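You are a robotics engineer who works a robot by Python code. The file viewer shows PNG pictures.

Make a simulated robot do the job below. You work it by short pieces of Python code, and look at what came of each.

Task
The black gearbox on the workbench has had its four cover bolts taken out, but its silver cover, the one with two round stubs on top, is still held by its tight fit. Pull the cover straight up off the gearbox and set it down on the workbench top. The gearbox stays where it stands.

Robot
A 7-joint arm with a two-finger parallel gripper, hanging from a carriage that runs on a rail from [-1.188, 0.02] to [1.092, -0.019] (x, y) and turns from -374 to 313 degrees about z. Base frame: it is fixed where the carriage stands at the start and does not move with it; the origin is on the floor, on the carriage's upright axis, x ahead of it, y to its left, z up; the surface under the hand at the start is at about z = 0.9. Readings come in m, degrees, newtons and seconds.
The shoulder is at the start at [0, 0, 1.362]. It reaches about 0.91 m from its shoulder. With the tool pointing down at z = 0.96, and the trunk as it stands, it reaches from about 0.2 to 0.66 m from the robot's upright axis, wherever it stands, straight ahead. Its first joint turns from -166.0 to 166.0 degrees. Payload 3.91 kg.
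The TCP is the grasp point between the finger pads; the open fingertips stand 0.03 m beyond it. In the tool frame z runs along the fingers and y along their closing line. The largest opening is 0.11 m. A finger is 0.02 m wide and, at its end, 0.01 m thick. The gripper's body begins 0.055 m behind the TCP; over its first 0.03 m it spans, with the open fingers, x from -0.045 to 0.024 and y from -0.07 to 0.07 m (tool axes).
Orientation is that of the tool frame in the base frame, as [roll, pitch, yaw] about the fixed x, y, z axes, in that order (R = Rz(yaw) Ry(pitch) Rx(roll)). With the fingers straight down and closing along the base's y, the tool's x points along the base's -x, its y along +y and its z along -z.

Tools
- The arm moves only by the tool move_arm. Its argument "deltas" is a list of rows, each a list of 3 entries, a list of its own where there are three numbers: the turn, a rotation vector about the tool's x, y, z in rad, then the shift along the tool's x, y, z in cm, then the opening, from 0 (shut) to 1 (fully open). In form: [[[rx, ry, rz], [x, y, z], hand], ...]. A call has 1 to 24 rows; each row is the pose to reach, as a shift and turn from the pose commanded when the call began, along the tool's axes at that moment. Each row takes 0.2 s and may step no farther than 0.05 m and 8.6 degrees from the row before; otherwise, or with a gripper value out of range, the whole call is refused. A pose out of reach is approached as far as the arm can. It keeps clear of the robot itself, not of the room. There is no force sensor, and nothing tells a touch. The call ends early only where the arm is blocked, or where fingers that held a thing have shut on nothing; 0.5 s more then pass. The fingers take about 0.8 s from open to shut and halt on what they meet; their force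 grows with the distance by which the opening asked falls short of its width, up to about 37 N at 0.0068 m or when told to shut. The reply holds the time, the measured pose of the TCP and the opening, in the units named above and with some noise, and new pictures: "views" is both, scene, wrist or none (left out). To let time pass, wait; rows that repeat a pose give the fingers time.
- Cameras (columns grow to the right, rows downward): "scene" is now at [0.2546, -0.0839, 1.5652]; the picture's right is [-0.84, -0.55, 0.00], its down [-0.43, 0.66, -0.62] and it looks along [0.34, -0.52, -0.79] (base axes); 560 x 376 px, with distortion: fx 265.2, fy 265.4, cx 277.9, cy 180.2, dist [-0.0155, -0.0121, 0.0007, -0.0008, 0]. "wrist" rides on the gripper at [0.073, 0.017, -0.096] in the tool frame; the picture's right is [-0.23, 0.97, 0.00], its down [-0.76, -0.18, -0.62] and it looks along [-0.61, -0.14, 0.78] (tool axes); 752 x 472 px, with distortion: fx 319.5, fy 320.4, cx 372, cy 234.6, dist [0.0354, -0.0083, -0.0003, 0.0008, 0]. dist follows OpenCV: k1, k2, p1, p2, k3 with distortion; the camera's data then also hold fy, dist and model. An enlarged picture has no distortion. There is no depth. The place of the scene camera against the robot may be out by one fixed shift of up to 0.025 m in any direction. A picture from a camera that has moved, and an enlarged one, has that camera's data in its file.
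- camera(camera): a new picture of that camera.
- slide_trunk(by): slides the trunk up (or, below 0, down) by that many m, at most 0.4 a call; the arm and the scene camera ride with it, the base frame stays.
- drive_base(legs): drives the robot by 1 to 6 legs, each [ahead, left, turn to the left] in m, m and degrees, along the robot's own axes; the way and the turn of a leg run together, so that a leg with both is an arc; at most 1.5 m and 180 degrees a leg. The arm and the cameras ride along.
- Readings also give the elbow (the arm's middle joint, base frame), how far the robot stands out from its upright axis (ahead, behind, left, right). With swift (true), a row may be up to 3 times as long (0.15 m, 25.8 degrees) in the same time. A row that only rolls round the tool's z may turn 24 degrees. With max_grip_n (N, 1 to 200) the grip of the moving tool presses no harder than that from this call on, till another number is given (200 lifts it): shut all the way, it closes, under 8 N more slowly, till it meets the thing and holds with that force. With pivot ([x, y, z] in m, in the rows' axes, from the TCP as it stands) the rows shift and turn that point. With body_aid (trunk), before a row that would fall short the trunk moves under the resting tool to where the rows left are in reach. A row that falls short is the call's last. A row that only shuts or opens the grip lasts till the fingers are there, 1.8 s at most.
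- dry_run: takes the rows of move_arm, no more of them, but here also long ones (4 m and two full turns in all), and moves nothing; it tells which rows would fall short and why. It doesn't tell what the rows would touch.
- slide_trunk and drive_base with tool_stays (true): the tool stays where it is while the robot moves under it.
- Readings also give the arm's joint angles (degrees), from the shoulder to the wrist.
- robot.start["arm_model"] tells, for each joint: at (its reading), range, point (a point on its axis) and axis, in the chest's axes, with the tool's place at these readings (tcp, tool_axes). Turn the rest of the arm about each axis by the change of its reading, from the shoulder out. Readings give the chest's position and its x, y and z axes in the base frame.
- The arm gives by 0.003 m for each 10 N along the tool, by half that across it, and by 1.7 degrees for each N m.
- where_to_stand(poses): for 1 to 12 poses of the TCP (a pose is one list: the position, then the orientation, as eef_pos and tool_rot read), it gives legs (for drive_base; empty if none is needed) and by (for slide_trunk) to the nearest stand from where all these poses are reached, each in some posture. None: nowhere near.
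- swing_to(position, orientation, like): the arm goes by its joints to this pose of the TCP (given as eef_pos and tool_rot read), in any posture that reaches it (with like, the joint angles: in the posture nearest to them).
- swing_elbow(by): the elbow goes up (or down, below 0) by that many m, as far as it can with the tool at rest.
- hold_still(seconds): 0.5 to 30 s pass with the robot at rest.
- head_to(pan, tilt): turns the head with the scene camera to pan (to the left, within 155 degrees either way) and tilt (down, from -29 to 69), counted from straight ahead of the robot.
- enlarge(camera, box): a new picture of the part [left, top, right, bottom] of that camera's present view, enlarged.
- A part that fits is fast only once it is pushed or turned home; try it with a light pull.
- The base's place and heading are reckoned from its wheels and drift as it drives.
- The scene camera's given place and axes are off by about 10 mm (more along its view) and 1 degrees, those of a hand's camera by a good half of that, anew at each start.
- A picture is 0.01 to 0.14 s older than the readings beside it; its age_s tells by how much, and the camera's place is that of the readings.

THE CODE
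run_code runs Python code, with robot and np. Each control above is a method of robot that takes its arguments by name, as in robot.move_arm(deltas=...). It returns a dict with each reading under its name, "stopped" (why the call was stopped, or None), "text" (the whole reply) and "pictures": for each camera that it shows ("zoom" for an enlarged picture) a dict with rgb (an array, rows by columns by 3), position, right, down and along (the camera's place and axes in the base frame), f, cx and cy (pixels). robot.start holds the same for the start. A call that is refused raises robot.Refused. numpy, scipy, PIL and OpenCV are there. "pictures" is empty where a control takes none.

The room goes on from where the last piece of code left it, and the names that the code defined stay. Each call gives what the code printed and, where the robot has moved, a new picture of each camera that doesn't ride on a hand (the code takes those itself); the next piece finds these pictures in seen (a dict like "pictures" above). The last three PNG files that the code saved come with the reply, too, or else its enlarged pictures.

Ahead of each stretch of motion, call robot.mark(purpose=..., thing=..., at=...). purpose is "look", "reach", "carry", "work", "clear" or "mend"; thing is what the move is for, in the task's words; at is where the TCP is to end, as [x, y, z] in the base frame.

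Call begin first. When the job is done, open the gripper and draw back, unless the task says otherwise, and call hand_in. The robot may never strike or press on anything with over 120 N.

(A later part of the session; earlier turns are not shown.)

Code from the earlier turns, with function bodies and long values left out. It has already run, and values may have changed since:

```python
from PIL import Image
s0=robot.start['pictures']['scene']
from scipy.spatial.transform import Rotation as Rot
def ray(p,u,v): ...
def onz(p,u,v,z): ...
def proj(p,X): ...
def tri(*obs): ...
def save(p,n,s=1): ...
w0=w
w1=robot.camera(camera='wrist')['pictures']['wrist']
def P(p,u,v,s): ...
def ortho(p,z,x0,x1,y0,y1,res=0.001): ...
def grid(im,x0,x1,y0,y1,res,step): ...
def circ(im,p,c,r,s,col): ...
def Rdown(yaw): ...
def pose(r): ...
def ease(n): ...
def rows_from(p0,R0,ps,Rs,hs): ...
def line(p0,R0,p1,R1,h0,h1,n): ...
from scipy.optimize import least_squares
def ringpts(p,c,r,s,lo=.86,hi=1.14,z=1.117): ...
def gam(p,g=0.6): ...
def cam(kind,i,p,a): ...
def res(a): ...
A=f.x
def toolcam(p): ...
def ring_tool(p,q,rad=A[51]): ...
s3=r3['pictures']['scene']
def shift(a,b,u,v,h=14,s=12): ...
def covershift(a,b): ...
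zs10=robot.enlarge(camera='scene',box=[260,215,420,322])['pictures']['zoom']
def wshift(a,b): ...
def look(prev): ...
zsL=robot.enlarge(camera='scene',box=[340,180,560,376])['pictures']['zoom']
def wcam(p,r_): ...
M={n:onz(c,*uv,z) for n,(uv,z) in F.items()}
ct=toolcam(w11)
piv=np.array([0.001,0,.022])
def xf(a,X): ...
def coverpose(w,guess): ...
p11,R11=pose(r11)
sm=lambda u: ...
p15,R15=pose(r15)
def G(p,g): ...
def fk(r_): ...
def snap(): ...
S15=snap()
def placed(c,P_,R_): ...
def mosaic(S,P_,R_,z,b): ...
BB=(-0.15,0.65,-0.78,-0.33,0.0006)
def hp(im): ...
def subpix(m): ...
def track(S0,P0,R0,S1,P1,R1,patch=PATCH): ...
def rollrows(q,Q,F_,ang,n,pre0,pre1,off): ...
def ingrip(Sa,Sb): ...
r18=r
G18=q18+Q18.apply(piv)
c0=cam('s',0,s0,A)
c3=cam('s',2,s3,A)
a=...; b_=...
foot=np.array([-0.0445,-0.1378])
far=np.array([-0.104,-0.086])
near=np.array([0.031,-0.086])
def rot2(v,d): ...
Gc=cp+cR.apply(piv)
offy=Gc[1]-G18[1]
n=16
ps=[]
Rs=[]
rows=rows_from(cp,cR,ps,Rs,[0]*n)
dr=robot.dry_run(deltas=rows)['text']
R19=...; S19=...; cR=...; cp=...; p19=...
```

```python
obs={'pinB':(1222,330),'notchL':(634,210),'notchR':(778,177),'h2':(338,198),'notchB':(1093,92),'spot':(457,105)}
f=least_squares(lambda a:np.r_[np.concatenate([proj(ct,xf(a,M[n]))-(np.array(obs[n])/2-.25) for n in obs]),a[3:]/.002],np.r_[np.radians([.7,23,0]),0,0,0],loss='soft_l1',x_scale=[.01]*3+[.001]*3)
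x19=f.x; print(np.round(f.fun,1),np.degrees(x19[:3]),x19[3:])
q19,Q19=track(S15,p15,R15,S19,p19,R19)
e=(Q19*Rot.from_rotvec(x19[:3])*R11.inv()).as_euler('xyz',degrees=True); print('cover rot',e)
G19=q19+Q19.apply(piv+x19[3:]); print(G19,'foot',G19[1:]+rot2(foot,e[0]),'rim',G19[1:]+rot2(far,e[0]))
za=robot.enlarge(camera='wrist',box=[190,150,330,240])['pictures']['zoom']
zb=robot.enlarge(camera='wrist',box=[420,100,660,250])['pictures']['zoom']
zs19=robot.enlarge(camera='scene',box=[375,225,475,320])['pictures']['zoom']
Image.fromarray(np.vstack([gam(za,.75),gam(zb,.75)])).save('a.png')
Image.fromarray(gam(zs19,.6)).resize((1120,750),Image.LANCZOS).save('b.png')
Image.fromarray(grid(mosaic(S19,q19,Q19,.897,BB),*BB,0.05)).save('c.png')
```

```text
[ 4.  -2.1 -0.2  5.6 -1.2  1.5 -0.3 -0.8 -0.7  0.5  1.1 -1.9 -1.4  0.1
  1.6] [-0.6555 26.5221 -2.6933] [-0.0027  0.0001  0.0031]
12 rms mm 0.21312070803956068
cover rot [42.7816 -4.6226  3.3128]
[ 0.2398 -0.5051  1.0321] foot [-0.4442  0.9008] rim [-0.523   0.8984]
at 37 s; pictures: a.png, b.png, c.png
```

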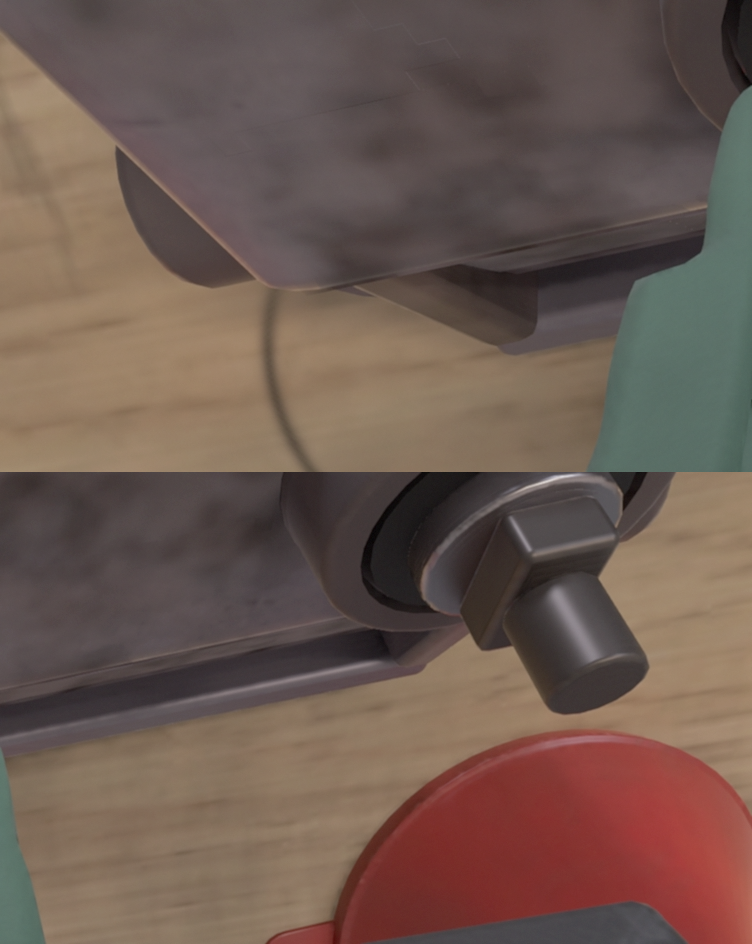

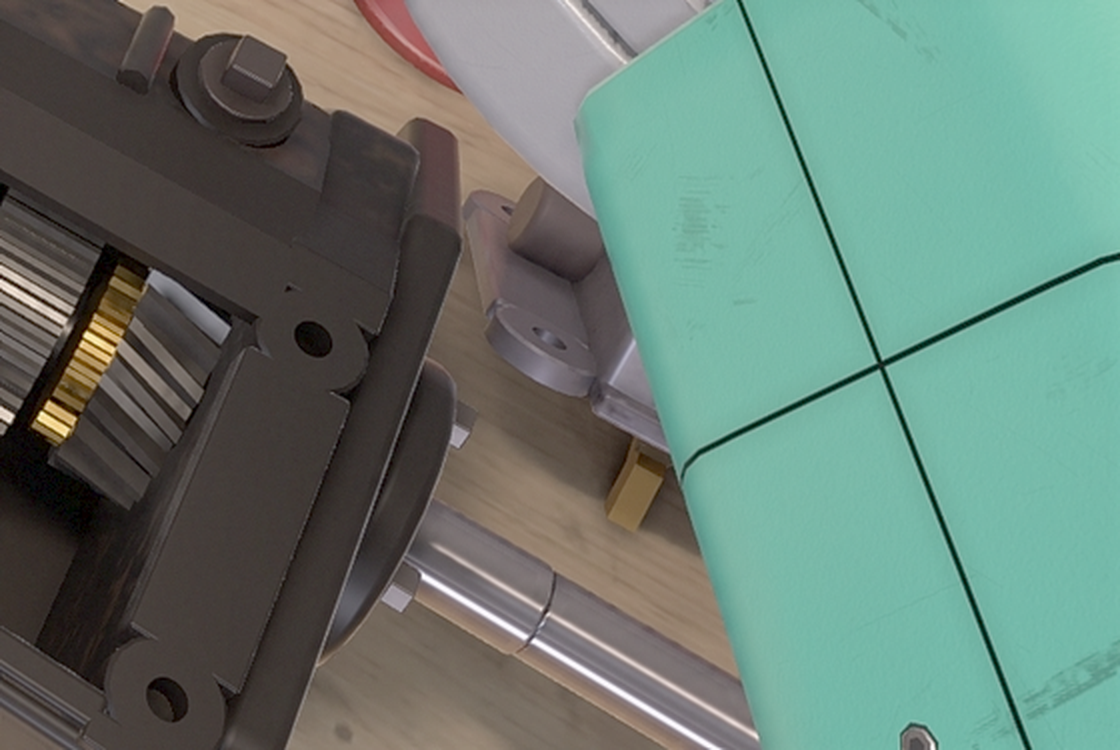

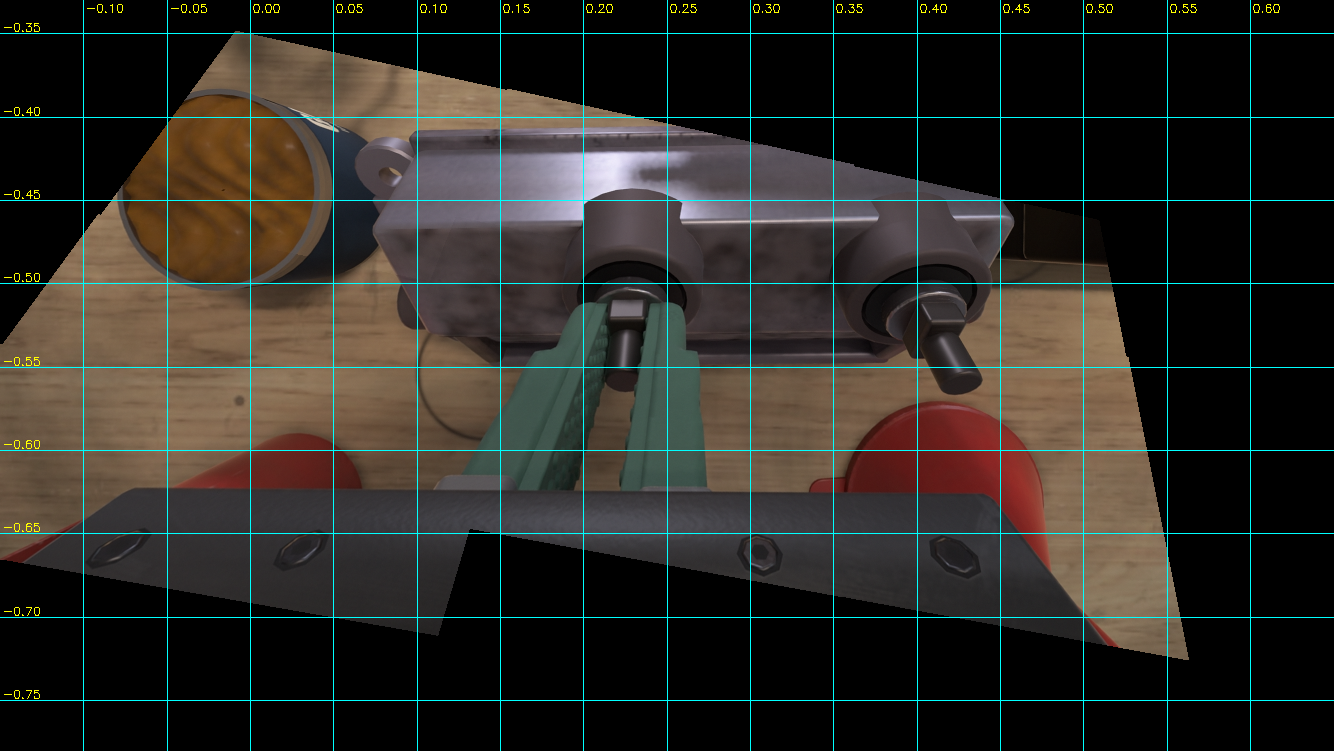

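```python
Gc=cp+cR.apply(piv)
G1=Gc+[0,0.002,0.007]
Rend=Rdown(-89.5); pend=np.array([0.237,-0.44,1.19]); Gend=pend+Rend.apply(piv)
dv=(Rend*cR.inv()).as_rotvec()
Gs=[(Gc+G1)/2,G1,G1]; Rs=[cR]*3; hs=[0,0,.32]
n=9
for k,t in zip(ease(n),np.arange(1,n+1)/n):
    Gs.append(G1+(Gend-G1)*k); Rs.append(Rot.from_rotvec(dv*sm(t/.7))*cR); hs.append(.32+.68*sm((t-.3)/.7))
ps=[g-R.apply(piv) for g,R in zip(Gs,Rs)]
robot.mark(purpose='clear',thing='silver cover',at=pend.tolist())
r=robot.move_arm(deltas=rows_from(cp,cR,ps,Rs,np.clip(hs,0,1)),views='both'); cp,cR=ps[-1],Rs[-1]
print(r['text']); r20=r
w20=r['pictures']['wrist']; S20=snap(); p20,R20=pose(r20)
Image.fromarray(gam(w20,.85)).resize((1504,944),Image.LANCZOS).save('a.png')
zs20=robot.enlarge(camera='scene',box=[260,215,420,322])['pictures']['zoom']
for n,(u,v) in dict(plug=(415,715),knot=(106,693),rib=(350,640),ear=(68,600)).items(): print(n,shift(zs10,zs20,u/2,v/2))
Image.fromarray(grid(mosaic(S20,p20,R20,.897,BB),*BB,0.05)).save('c.png')
```

```text
time: 41.1
eef_pos: [0.2376, -0.4402, 1.1897]
tool_rot: [-179.9, 0.1, 90.4]
opening: 0.1098
joint angles: [40.1, 102.6, 92.4, 115.1, -100.5, -82.4, -64.6]
elbow: [0.5303, -0.2577, 1.4312]
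joints allow a turn about the tool's z of: [230.0, -110.0]
trunk travel left (down, up): [-0.28, 0.3]
robot x, y, heading: [0.287, -0.0032, 0.0]
stands out: [0.327, 0.122, 0.1, 0.486]
chest position: [0.2878, -0.0045, 1.3566]
chest axes: [[1.0, 0.0028, 0.0], [-0.0028, 1.0, 0.0], [0.0, 0.0, 1.0]]
head pan, tilt: [-57.0, 51.8]
plug (array([ 0.5 , -0.67]), 0.99)
knot (array([ 0.  , -0.83]), 0.99)
rib (array([ 0.33, -0.83]), 1.0)
ear (array([ 0., -1.]), 0.91)
at 41 s; pictures: scene, a.png, c.png
```

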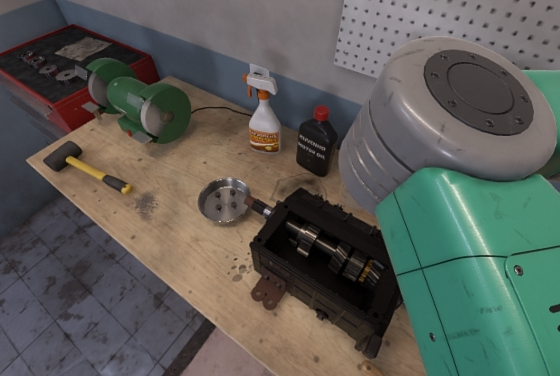

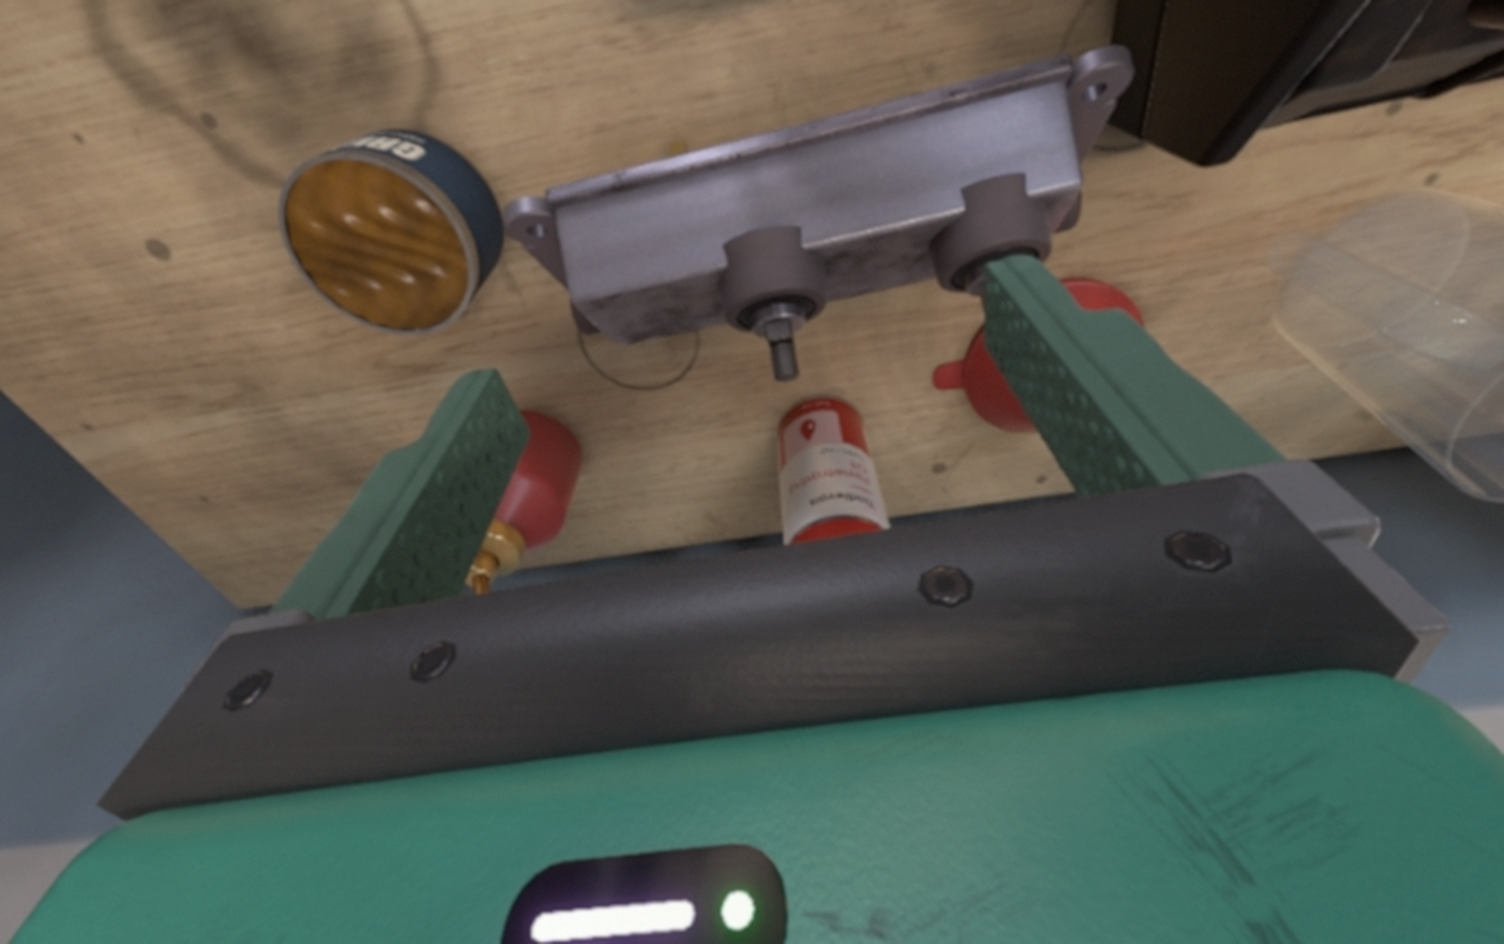

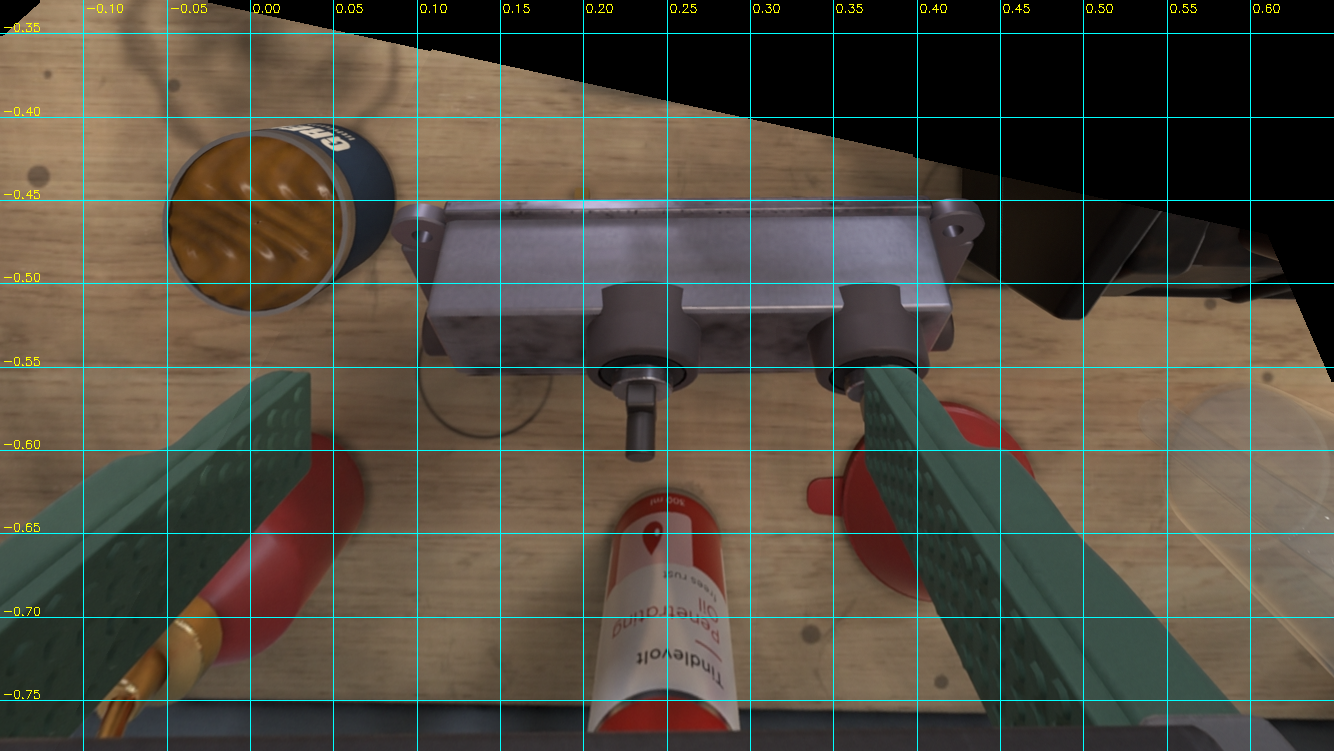

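```python
za=robot.enlarge(camera='wrist',box=[230,0,600,232])['pictures']['zoom']
r=robot.hold_still(seconds=1.0)
zb=robot.enlarge(camera='wrist',box=[230,0,600,232])['pictures']['zoom']
for uv in[(75,233),(645,92),(330,375),(270,250)]: print(shift(za,zb,*uv))
c=toolcam(w20)
obs={'notchL':(729,266),'notchR':(804,250),'h2':(535,230),'h3':(1096,91),'notchB':(965,211),'spot':(618,179)}
f=least_squares(lambda a:np.concatenate([proj(c,xf(a,M[n]))-(np.array(obs[n])/2-.25) for n in obs]),np.r_[np.radians([0,43,0]),-.06,0,.13],x_scale=[.01]*3+[.001]*3)
print(np.round(f.fun,1),(R20*Rot.from_rotvec(f.x[:3])*R11.inv()).as_euler('xyz',degrees=True))
for n in('h1','h2','h3','pinA'): print(n,p20+R20.apply(xf(f.x,M[n])))
Image.fromarray(gam(zb,.8)).resize((1504,944),Image.LANCZOS).save('a.png')
```

```text
(array([1.  , 0.67]), 1.0)
(array([0.67, 0.67]), 1.0)
(array([1. , 0.5]), 0.99)
(array([1.  , 0.67]), 1.0)
[ 0.4 -0.5  1.1 -1.5 -1.1 -0.3  0.9 -0.1 -1.8  0.8  0.5  1.6] [35.864  -0.363   1.4706]
h1 [ 0.1334 -0.5317  0.9243]
h2 [ 0.1352 -0.4474  0.985 ]
h3 [ 0.3875 -0.4468  0.9812]
pinA [ 0.2434 -0.5113  1.0499]
at 42 s; pictures: scene, a.png
```

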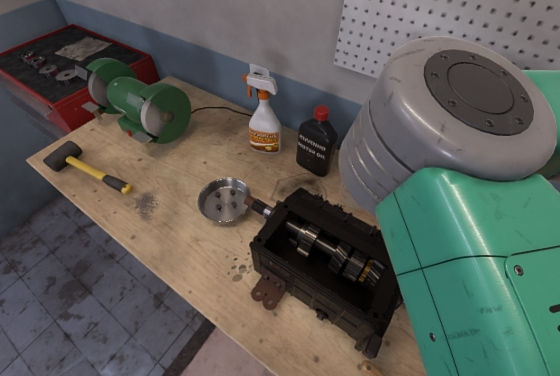

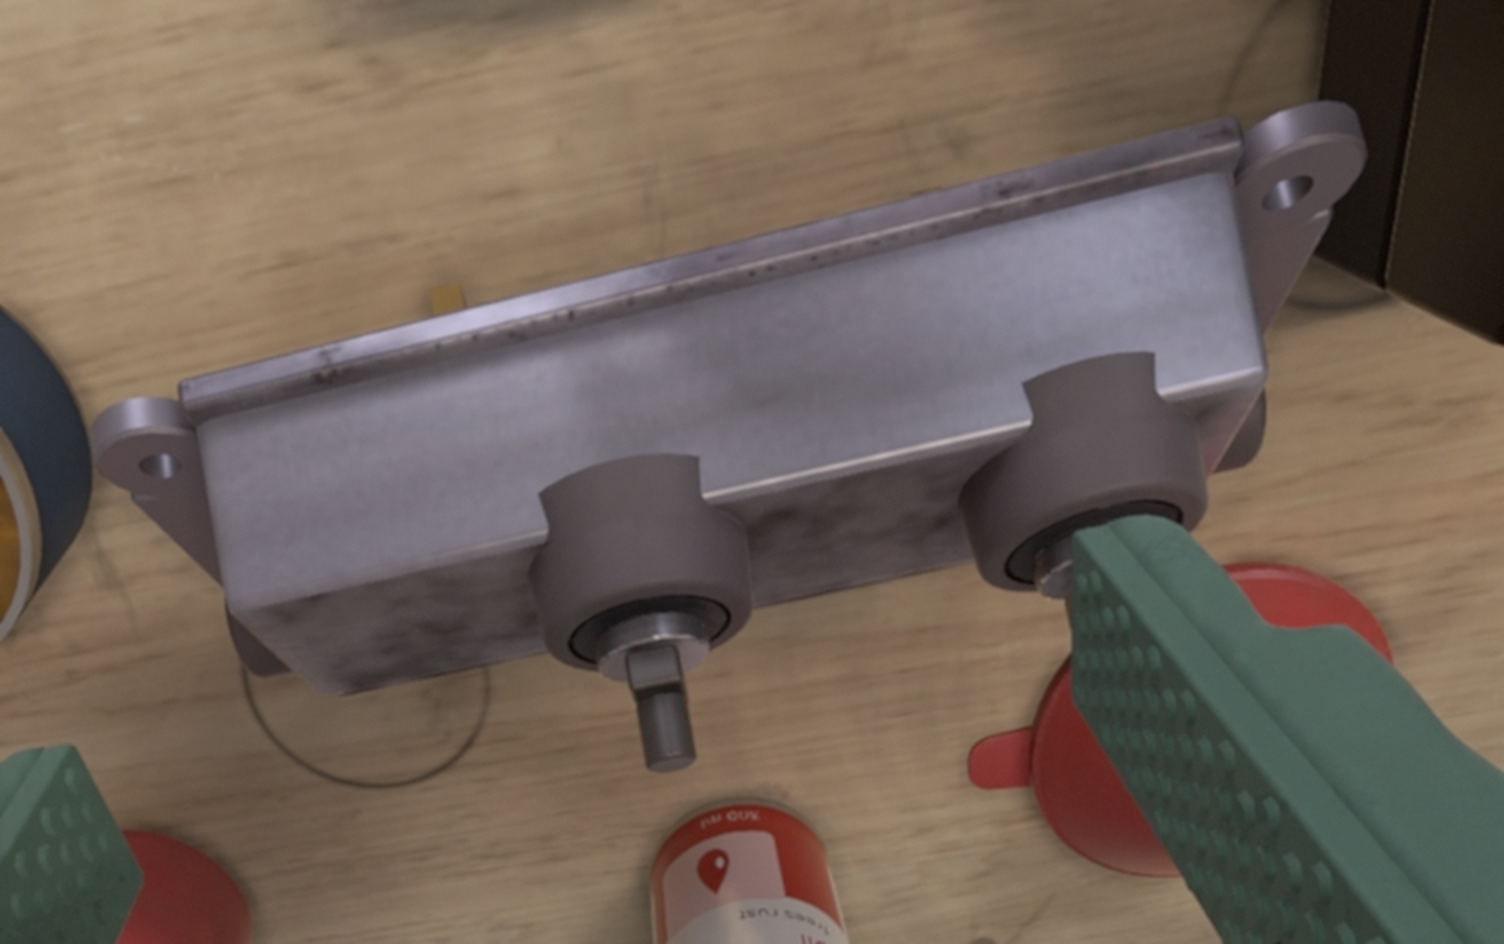

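Request:
hand_in()

```text
Handed in.
```

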